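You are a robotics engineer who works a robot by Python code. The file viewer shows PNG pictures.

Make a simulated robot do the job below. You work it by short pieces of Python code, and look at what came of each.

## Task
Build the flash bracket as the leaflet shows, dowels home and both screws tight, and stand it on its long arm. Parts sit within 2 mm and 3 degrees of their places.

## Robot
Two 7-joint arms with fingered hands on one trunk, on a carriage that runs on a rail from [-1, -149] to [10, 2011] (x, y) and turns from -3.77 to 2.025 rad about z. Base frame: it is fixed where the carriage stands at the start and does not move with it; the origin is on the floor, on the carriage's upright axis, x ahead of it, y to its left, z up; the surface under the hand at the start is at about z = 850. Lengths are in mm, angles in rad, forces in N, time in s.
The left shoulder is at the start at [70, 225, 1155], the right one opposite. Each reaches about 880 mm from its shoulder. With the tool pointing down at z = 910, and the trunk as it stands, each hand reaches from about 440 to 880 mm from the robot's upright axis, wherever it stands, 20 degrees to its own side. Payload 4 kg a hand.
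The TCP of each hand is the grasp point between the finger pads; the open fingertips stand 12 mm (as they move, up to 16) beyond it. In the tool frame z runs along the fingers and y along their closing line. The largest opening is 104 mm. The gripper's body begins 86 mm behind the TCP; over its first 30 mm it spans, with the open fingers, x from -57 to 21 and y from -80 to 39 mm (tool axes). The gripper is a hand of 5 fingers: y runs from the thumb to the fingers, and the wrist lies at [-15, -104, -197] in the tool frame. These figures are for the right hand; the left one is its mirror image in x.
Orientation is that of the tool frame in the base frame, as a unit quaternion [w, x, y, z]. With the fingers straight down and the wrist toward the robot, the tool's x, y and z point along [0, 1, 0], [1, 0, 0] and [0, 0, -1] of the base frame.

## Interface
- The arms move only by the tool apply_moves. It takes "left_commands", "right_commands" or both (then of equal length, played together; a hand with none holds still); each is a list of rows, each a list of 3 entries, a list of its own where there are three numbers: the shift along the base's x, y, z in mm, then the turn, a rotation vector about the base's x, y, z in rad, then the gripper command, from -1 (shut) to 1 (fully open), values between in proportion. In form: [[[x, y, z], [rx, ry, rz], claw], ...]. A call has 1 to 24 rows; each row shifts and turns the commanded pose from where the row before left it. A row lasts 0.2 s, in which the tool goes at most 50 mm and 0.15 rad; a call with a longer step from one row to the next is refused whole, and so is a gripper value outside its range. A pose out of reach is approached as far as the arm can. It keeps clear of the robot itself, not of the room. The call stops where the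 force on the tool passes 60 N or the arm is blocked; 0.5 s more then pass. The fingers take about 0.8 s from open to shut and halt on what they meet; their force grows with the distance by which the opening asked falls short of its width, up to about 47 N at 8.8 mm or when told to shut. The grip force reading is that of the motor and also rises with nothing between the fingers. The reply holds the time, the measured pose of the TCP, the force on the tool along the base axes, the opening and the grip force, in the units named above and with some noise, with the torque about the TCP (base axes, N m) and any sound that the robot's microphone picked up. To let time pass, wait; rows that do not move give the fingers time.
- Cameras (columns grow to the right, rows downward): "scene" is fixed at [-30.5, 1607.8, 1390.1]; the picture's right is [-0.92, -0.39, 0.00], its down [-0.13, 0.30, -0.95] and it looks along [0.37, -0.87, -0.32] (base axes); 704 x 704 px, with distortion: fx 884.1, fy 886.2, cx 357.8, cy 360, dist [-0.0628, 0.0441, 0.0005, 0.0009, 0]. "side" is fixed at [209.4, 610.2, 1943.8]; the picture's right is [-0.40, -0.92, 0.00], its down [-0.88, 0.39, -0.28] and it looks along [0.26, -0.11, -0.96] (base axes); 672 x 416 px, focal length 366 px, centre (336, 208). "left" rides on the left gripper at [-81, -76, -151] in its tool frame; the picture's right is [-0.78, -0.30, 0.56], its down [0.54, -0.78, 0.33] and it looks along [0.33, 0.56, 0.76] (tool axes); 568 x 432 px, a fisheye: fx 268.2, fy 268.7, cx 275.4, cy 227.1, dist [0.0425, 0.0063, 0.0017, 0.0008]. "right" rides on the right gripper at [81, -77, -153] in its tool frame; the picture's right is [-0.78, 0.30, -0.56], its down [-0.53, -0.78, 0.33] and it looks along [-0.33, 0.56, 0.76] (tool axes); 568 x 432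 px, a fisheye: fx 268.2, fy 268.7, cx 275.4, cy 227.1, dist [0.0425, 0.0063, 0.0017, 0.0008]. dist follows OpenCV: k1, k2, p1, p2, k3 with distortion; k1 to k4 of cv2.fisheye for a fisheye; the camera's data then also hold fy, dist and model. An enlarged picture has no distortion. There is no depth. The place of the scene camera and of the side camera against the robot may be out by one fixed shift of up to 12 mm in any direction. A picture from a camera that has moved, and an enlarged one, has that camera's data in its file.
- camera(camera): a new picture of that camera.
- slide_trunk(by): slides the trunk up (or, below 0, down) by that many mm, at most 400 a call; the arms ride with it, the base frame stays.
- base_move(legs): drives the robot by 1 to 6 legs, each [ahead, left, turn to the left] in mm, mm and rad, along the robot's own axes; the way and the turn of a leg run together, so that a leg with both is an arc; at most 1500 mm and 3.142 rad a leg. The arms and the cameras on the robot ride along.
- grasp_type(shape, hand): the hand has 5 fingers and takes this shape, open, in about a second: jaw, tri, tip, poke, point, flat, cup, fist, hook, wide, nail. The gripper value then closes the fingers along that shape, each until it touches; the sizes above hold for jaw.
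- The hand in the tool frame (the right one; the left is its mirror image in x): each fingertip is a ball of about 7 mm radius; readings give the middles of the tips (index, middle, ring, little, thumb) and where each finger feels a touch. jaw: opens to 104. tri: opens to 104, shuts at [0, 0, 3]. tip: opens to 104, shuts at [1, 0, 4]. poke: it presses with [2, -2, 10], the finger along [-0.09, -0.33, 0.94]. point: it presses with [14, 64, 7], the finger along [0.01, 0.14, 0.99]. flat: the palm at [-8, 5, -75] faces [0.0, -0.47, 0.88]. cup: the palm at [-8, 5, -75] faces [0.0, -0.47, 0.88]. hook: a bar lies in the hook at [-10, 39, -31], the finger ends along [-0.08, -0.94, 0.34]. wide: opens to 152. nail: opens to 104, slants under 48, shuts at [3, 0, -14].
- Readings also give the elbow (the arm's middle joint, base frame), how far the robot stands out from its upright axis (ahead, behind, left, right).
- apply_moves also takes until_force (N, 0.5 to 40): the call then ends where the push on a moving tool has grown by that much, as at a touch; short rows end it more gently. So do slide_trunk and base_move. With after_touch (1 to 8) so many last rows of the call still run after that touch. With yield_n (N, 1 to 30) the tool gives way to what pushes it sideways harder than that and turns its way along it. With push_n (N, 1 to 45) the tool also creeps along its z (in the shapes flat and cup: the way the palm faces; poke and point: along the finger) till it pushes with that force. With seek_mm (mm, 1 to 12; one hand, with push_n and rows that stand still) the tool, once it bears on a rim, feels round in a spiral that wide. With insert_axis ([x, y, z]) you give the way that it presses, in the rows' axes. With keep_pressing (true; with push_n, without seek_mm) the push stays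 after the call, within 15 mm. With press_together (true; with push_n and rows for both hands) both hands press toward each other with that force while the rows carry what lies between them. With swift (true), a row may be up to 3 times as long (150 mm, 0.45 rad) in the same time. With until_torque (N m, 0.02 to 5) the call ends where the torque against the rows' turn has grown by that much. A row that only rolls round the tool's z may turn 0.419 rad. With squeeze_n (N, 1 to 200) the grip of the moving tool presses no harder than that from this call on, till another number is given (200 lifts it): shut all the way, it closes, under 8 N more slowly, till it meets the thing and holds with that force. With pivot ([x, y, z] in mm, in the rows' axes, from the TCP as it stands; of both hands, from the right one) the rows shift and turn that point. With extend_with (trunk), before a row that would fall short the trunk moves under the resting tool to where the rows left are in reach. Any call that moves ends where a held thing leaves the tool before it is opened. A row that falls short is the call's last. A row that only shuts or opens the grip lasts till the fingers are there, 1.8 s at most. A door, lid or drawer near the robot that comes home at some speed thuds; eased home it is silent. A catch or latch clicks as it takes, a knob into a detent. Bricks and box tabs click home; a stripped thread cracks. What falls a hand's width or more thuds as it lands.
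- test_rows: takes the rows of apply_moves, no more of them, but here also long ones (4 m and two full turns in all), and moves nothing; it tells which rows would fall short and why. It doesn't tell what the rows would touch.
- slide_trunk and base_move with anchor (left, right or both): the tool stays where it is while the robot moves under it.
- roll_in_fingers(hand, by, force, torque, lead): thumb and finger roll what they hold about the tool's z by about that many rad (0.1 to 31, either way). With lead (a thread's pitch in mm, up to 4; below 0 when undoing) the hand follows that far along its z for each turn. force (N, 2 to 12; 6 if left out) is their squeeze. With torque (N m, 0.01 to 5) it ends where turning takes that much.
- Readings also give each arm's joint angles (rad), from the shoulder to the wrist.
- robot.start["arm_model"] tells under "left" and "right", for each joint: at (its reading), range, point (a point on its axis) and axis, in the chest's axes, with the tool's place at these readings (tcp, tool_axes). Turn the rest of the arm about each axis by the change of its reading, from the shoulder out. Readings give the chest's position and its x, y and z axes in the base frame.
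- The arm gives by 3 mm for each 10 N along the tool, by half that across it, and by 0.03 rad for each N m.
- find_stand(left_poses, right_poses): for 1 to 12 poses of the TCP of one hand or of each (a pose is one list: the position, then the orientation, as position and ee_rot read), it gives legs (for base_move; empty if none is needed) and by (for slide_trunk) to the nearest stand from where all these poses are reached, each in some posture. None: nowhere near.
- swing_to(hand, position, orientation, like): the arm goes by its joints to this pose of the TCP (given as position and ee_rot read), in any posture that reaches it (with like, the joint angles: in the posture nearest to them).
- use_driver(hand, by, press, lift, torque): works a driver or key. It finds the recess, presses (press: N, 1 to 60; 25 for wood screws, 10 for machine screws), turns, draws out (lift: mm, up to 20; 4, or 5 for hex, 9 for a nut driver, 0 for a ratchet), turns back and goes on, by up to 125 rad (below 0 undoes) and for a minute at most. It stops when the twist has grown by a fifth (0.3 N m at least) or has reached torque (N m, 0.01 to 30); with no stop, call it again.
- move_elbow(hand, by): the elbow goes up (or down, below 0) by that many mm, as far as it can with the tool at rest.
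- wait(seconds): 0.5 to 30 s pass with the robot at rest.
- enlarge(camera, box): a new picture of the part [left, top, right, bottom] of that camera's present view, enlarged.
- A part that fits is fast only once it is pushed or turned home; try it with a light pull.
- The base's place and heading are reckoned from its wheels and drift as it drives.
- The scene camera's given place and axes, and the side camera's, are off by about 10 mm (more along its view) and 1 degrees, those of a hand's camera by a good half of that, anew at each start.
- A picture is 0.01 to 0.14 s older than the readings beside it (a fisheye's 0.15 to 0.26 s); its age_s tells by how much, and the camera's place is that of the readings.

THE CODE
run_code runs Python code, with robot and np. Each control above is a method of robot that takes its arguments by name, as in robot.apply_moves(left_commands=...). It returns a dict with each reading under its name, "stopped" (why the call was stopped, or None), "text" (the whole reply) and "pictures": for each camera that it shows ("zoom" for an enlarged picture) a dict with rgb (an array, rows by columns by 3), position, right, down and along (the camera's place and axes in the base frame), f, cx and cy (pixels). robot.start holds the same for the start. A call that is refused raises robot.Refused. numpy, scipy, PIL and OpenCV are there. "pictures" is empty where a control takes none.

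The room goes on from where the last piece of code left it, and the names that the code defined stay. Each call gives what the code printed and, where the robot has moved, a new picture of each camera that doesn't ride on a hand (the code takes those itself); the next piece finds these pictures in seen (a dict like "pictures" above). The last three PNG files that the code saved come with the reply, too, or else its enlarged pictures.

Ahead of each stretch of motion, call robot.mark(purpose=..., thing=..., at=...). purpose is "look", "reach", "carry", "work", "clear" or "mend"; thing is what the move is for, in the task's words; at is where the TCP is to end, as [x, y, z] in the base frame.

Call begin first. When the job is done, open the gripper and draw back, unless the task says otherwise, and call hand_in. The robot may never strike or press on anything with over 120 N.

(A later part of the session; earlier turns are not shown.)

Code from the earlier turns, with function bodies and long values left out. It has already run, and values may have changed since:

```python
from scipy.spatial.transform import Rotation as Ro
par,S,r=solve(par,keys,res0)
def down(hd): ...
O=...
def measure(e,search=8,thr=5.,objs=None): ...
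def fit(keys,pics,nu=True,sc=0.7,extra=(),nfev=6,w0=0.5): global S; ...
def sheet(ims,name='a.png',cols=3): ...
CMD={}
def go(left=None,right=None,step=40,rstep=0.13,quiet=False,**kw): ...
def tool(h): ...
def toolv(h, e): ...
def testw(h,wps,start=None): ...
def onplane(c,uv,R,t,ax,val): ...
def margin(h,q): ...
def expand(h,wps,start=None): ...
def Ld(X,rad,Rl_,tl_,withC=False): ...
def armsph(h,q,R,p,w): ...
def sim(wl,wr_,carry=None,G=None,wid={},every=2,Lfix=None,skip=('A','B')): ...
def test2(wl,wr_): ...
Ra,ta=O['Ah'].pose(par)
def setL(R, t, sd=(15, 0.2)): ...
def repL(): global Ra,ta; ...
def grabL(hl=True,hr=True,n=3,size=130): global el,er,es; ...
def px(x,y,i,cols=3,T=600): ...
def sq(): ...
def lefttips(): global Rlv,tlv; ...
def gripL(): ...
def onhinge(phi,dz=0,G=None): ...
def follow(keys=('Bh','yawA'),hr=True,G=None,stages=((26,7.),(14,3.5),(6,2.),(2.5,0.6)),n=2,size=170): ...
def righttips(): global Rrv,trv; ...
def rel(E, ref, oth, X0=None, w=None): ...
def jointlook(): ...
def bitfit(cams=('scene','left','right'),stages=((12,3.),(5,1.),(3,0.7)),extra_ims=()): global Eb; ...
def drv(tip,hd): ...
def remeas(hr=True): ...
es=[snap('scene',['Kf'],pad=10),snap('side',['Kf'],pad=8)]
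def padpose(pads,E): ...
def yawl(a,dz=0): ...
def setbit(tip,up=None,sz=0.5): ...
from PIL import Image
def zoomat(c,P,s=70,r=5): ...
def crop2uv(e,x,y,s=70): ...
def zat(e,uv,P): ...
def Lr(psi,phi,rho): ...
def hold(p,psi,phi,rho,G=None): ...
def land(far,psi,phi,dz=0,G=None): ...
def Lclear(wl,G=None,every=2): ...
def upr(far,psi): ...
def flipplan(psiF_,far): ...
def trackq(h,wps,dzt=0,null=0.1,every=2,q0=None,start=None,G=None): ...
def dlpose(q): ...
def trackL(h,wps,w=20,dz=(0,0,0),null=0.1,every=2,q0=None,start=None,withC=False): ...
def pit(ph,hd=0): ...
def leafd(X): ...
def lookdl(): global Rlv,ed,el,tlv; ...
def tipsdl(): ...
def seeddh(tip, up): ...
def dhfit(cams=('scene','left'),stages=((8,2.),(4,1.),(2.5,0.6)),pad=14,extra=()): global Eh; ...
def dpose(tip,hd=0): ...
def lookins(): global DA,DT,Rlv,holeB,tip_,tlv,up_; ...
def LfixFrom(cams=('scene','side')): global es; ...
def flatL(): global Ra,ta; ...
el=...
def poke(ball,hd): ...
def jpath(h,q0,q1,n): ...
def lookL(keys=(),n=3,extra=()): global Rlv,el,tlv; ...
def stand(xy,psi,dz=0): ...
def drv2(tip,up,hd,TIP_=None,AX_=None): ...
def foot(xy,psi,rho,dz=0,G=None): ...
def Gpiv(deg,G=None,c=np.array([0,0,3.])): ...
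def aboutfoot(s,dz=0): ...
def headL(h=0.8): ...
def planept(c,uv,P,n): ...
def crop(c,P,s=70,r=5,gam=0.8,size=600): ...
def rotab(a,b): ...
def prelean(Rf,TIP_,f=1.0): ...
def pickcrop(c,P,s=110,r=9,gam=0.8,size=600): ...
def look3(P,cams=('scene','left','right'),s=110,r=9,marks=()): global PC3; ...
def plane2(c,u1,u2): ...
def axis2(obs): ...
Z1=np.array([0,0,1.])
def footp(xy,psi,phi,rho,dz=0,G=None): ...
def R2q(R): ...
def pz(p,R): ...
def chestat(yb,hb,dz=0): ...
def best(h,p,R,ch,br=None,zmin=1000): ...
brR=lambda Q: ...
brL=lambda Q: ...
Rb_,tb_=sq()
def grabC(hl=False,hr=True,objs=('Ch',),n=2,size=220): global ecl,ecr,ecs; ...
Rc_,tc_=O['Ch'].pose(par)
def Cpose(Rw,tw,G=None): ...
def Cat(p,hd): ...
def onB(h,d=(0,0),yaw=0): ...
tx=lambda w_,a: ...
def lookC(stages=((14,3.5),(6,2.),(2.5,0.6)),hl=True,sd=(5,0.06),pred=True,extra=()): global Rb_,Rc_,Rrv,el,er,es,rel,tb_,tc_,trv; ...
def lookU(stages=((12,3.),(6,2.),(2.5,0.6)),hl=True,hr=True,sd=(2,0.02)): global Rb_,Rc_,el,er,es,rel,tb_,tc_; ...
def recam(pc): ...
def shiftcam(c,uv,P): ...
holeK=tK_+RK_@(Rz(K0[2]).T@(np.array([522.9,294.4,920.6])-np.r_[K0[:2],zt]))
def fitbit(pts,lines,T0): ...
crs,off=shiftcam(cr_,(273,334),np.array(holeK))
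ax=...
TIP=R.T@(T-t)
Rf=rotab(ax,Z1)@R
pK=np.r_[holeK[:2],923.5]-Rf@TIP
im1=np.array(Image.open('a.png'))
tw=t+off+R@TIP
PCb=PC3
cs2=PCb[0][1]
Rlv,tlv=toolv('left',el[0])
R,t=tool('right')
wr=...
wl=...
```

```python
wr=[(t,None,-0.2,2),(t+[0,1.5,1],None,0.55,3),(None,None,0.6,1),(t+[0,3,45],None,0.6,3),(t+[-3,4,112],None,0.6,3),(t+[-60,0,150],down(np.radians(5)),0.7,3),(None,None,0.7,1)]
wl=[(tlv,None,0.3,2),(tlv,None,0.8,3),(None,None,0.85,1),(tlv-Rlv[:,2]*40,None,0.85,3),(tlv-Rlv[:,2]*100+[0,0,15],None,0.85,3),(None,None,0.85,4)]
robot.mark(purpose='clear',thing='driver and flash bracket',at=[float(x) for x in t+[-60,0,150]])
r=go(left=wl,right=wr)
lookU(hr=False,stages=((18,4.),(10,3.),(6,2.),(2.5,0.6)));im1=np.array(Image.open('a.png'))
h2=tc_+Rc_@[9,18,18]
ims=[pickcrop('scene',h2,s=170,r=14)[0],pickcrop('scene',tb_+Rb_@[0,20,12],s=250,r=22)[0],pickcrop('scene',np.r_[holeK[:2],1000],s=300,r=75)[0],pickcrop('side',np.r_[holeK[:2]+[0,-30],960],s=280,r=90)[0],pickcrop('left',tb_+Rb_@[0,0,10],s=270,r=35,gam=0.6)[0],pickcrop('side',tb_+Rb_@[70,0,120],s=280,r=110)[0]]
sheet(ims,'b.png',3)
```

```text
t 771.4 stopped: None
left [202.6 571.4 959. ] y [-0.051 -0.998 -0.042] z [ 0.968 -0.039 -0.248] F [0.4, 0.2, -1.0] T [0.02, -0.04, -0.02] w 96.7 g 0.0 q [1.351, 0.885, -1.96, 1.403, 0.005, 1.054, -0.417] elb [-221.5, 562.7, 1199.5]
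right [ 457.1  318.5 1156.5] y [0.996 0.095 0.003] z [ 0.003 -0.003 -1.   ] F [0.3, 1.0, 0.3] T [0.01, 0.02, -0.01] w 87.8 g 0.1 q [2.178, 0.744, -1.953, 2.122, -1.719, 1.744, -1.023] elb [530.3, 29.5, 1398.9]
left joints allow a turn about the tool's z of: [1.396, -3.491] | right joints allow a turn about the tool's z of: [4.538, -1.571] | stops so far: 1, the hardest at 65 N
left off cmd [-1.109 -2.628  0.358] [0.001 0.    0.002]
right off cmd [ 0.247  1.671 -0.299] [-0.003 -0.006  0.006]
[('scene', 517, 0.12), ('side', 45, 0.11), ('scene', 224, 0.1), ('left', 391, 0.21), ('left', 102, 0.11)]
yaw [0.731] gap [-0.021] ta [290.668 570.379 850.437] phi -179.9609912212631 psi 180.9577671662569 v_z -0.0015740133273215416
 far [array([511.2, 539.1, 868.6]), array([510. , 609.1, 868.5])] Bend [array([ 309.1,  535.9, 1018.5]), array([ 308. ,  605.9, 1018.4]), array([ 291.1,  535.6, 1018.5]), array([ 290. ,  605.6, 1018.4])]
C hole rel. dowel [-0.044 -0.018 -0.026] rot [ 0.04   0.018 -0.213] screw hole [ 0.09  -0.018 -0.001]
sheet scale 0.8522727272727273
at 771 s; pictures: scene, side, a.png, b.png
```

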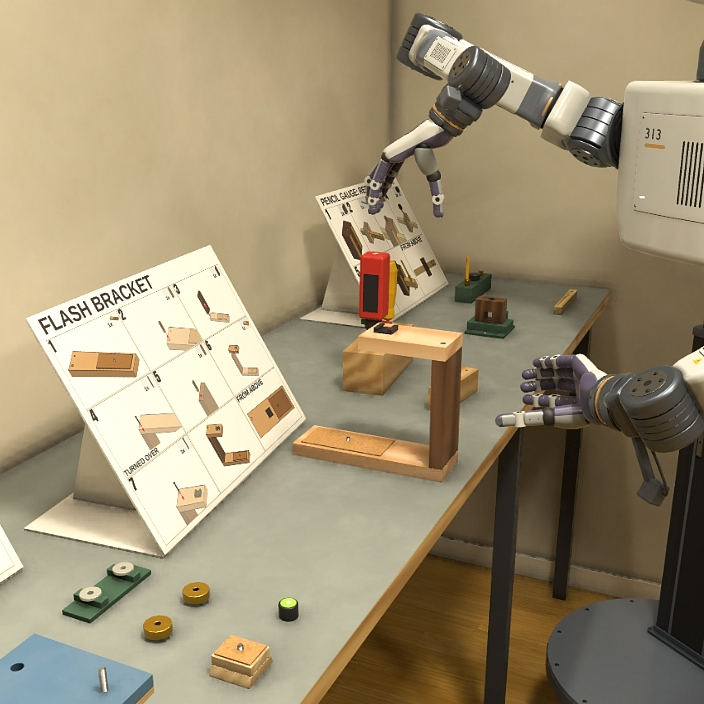

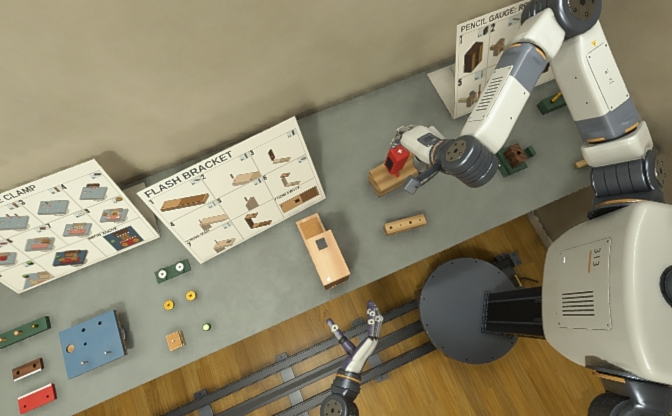

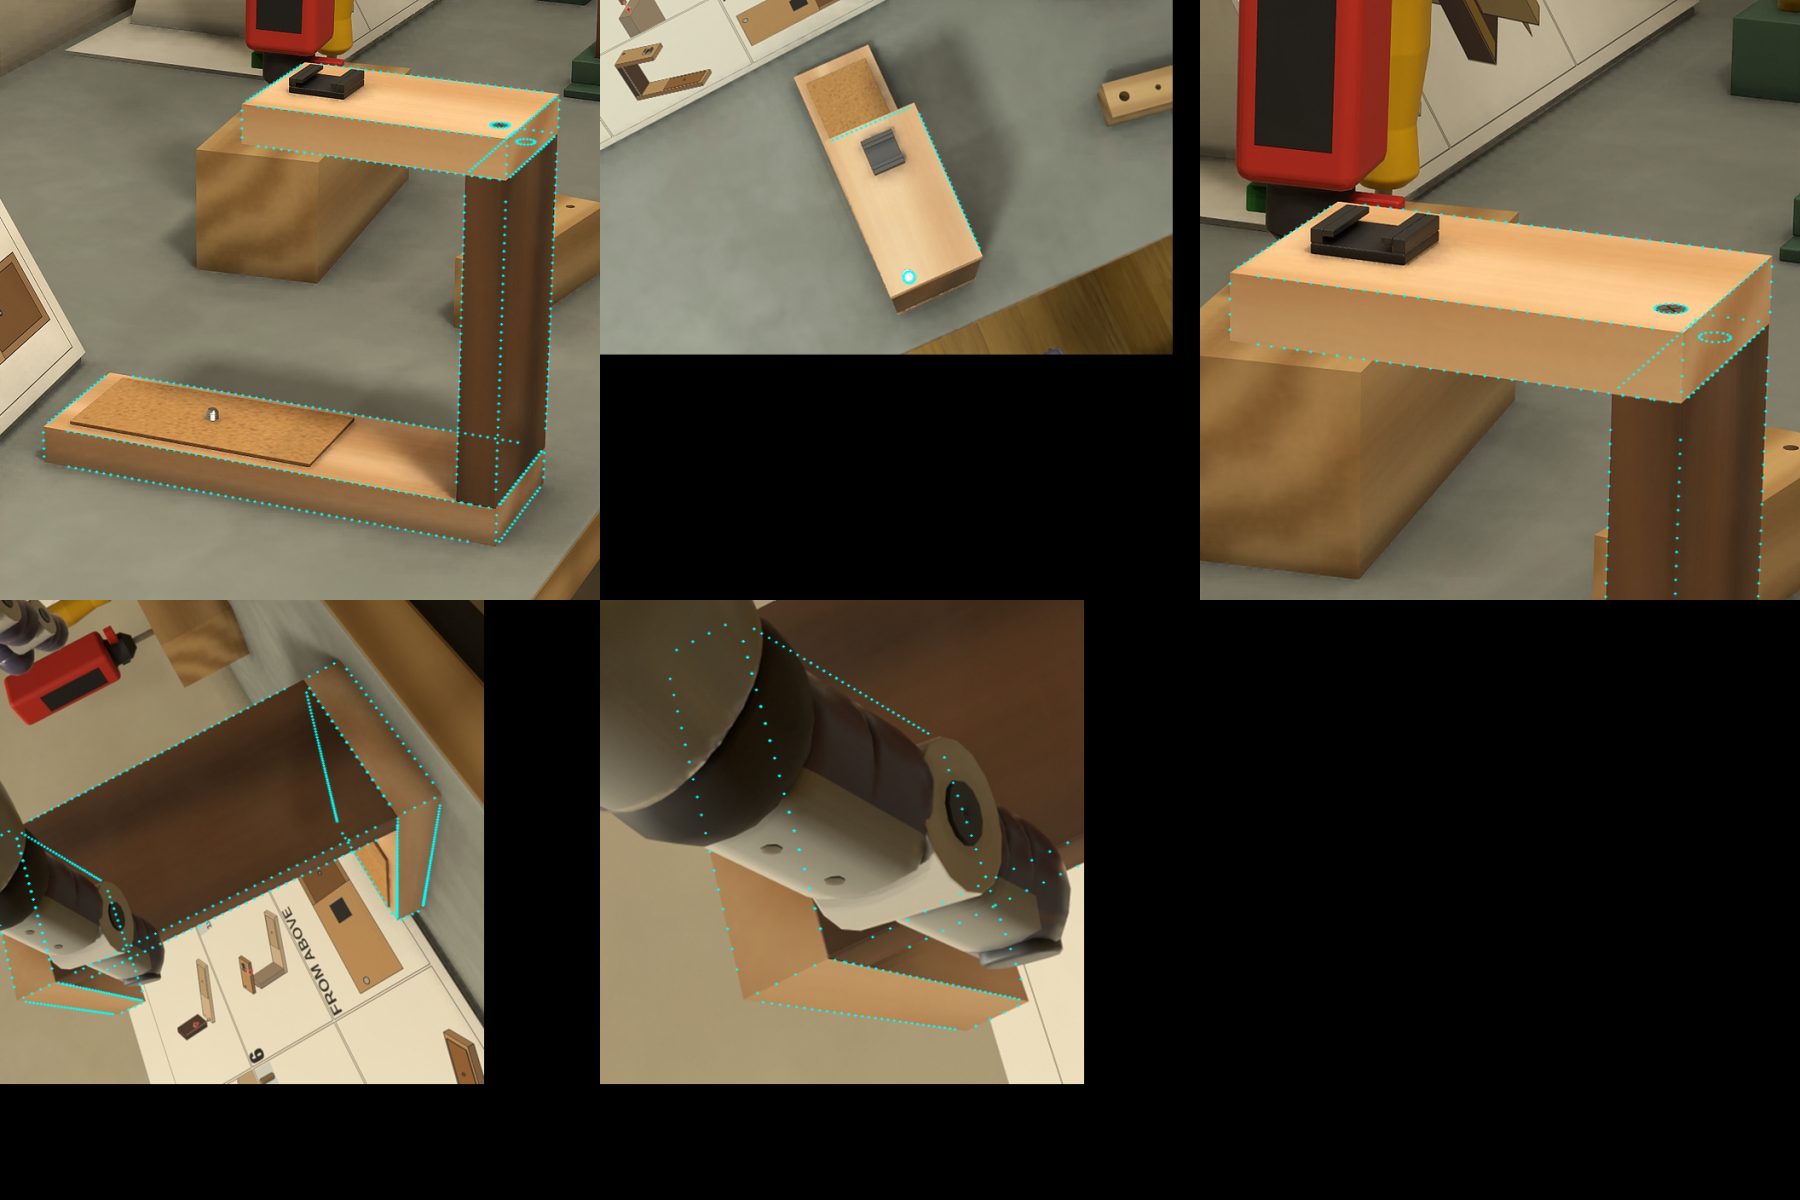

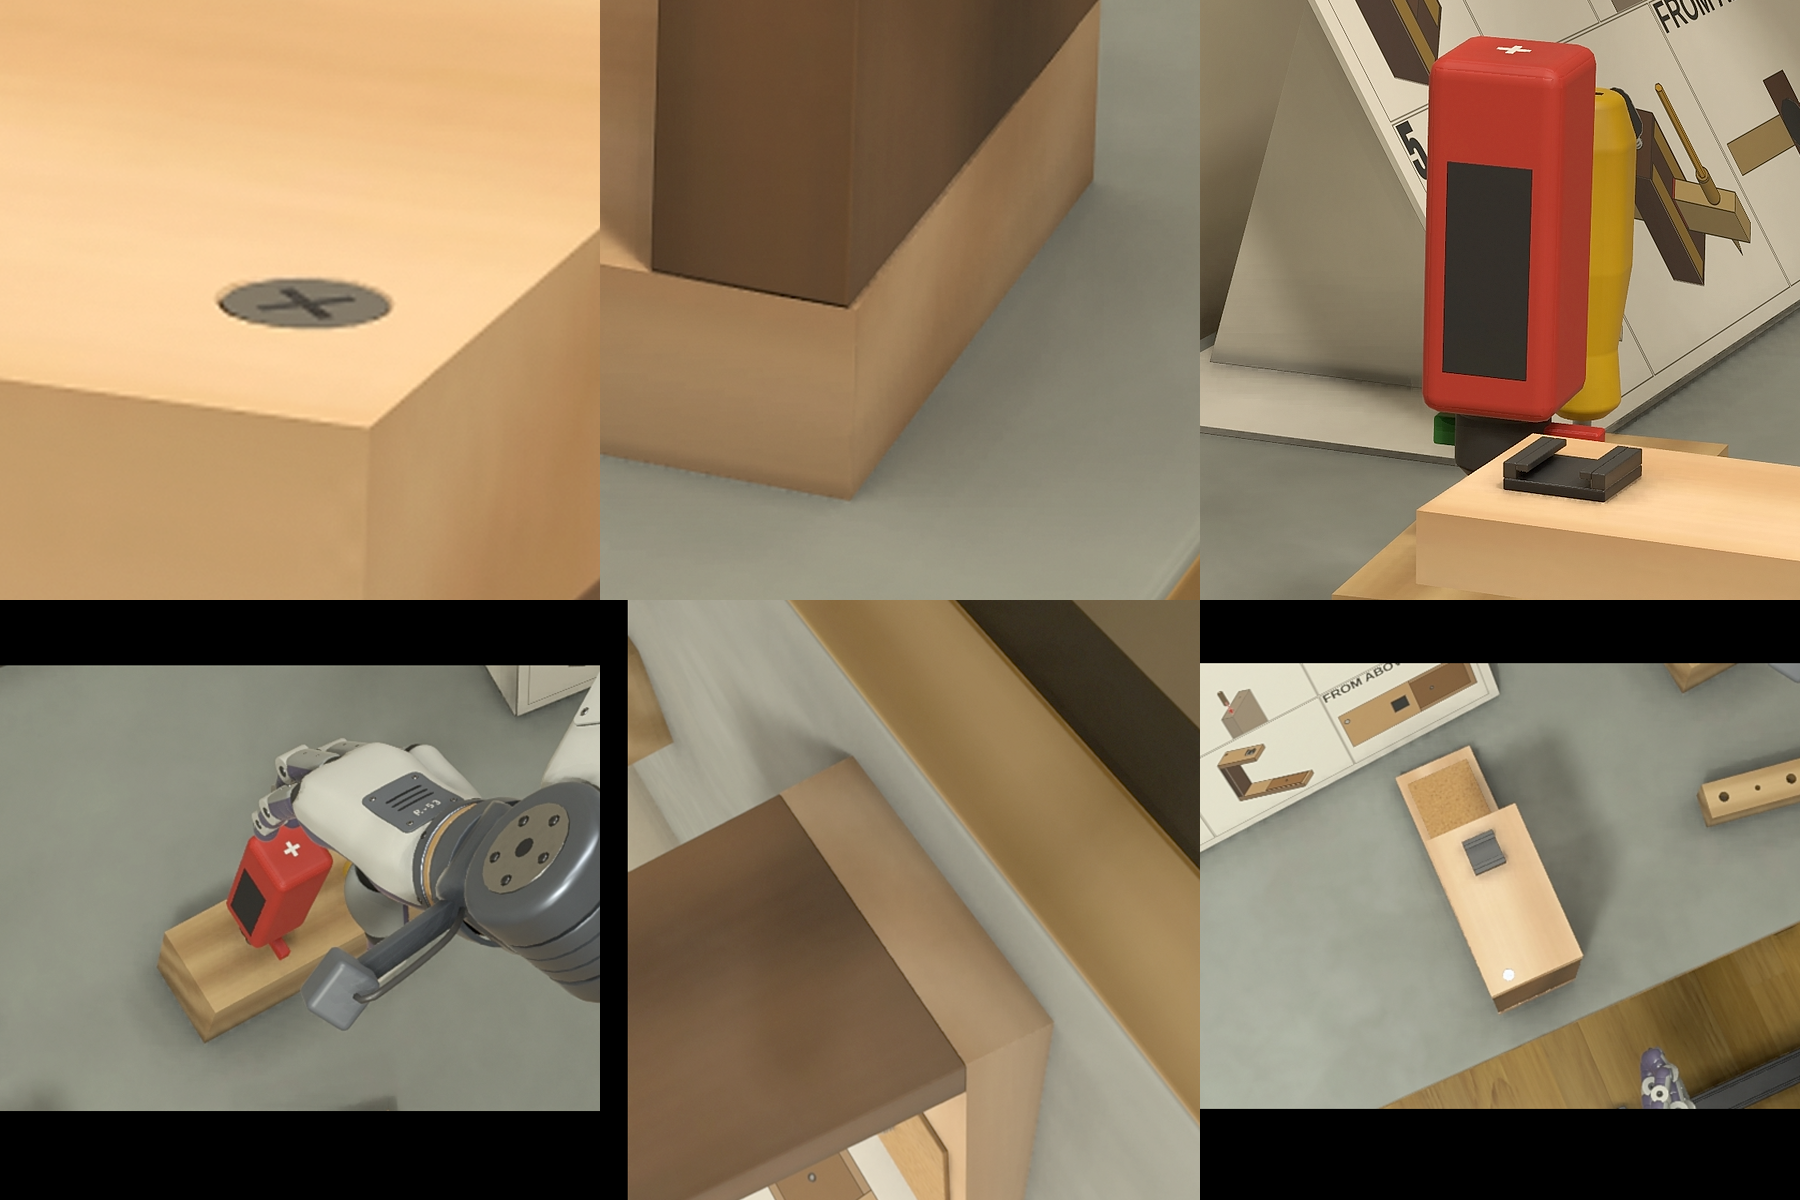

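```python
al=es+el
for s_,sc_ in((4,1.2),(2.5,0.6)):
    for x in al: measure(x,s_,thr=3.5)
    fit(['Bh','Ch','yawA'],al,sc=sc_,nfev=4)
repL();Rb_,tb_=sq();Rc_,tc_=O['Ch'].pose(par)
print('C in A: centre off',Ra.T@(tc_+Rc_@[60,0,9]-ta)-[60,0,177],'rot',np.degrees(Ro.from_matrix(Ra.T@Rc_).as_rotvec()))
print('B in A: centre off',Ra.T@(tb_+Rb_@[9,0,93]-ta)-[9,0,93],'rot',np.degrees(Ro.from_matrix(Ra.T@Rb_).as_rotvec()))
s0=robot.start['pictures']['scene']['rgb'];s1=robot.camera(camera='scene')['pictures']['scene']['rgb']
d0=robot.start['pictures']['side']['rgb'];d1=robot.camera(camera='side')['pictures']['side']['rgb']
sheet([s0,s1,d0,d1],'a.png',2)
ims=[pickcrop('scene',np.array([600,700,980.]),s=330,r=170)[0]];sheet(ims,'b.png',1)
```

```text
yaw [0.554] gap [-0.021] ta [290.657 570.496 850.441] phi -179.983772562562 psi 180.85754429493323 v_z -0.00124164587363912
 far [array([511.2, 538.8, 868.5]), array([510.1, 608.8, 868.5])] Bend [array([ 309.1,  536. , 1018.5]), array([ 308.1,  606. , 1018.4]), array([ 291.1,  535.7, 1018.5]), array([ 290.1,  605.7, 1018.4])]
C in A: centre off [ 0.181 -0.806 -0.005] rot [ 0.023 -0.002 -0.857]
B in A: centre off [ 0.174 -0.001 -0.   ] rot [ 0.    -0.    -0.554]
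at 771 s; pictures: a.png, b.png
```

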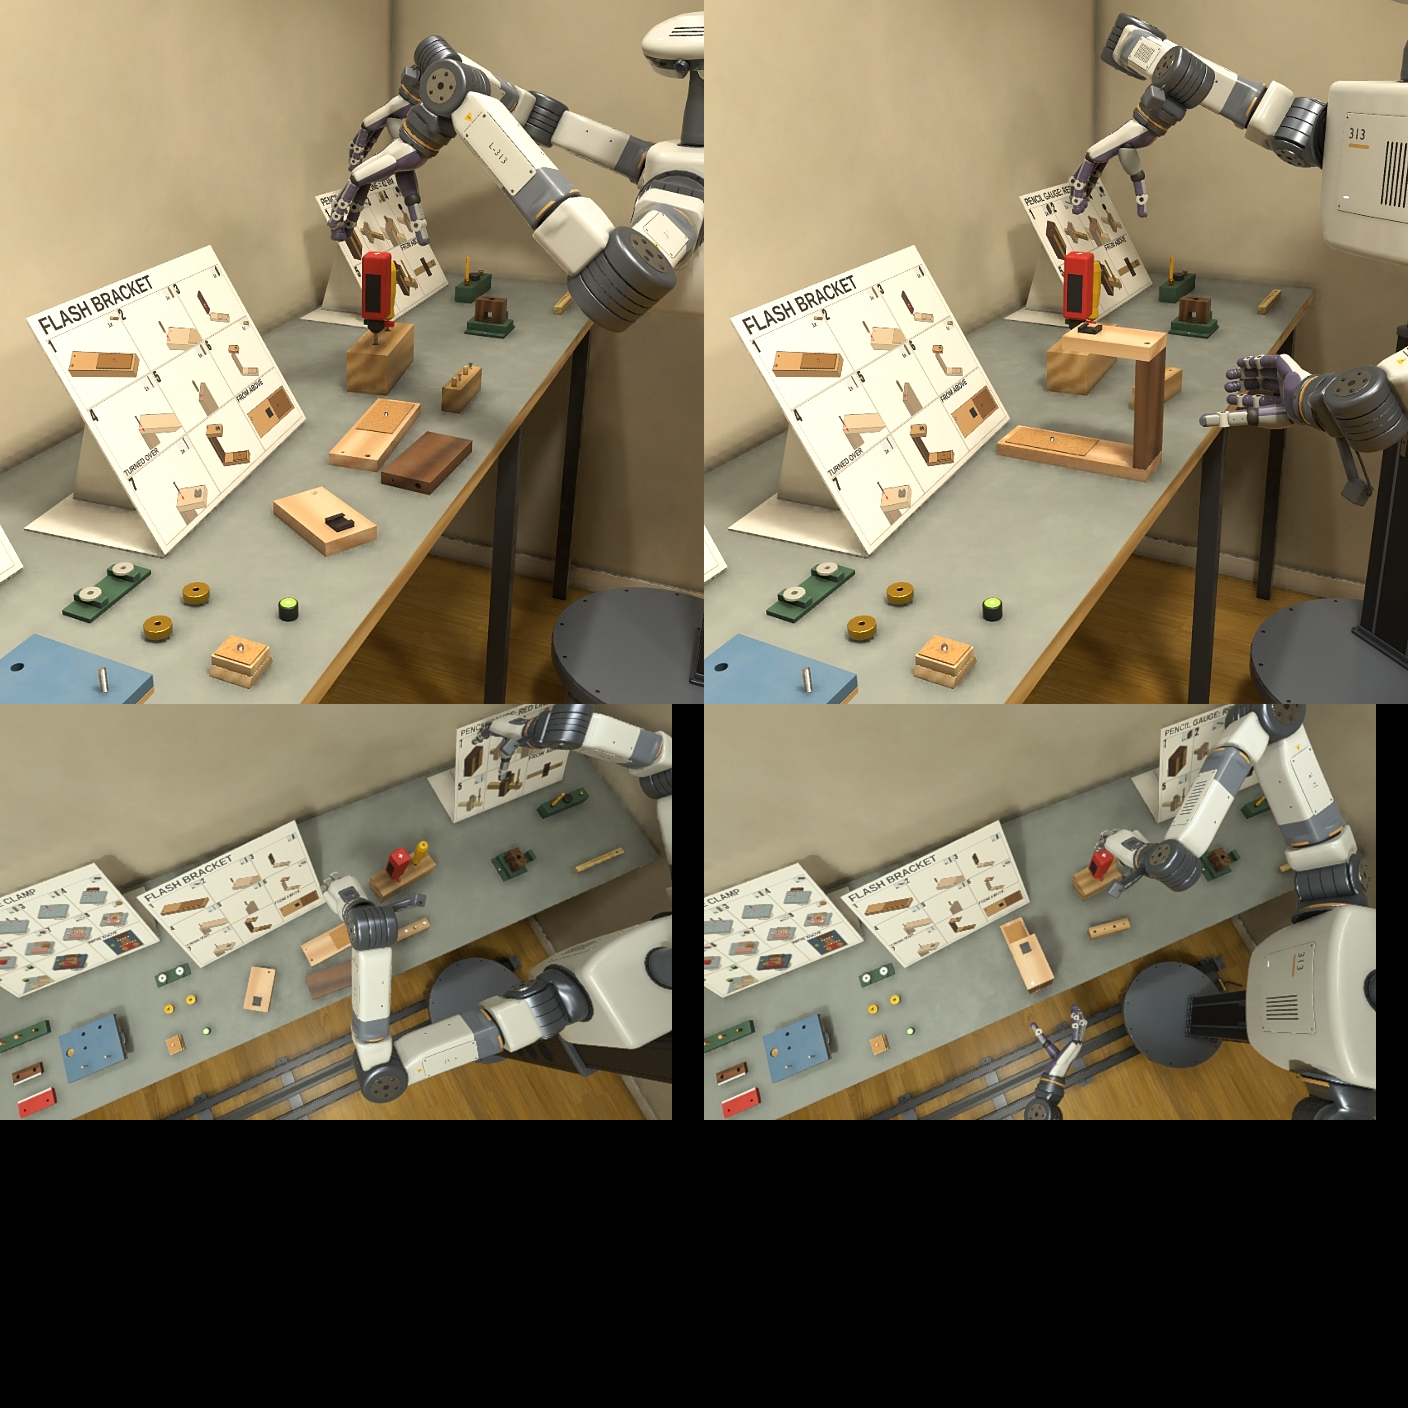

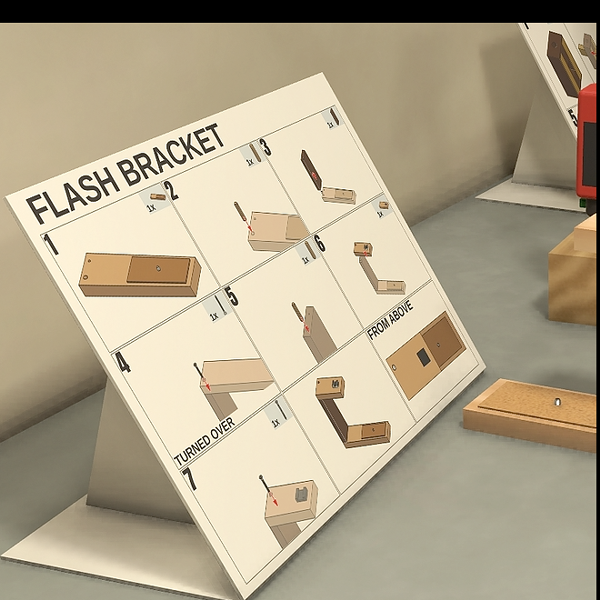

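Request:
hand_in()

```text
Handed in.
```

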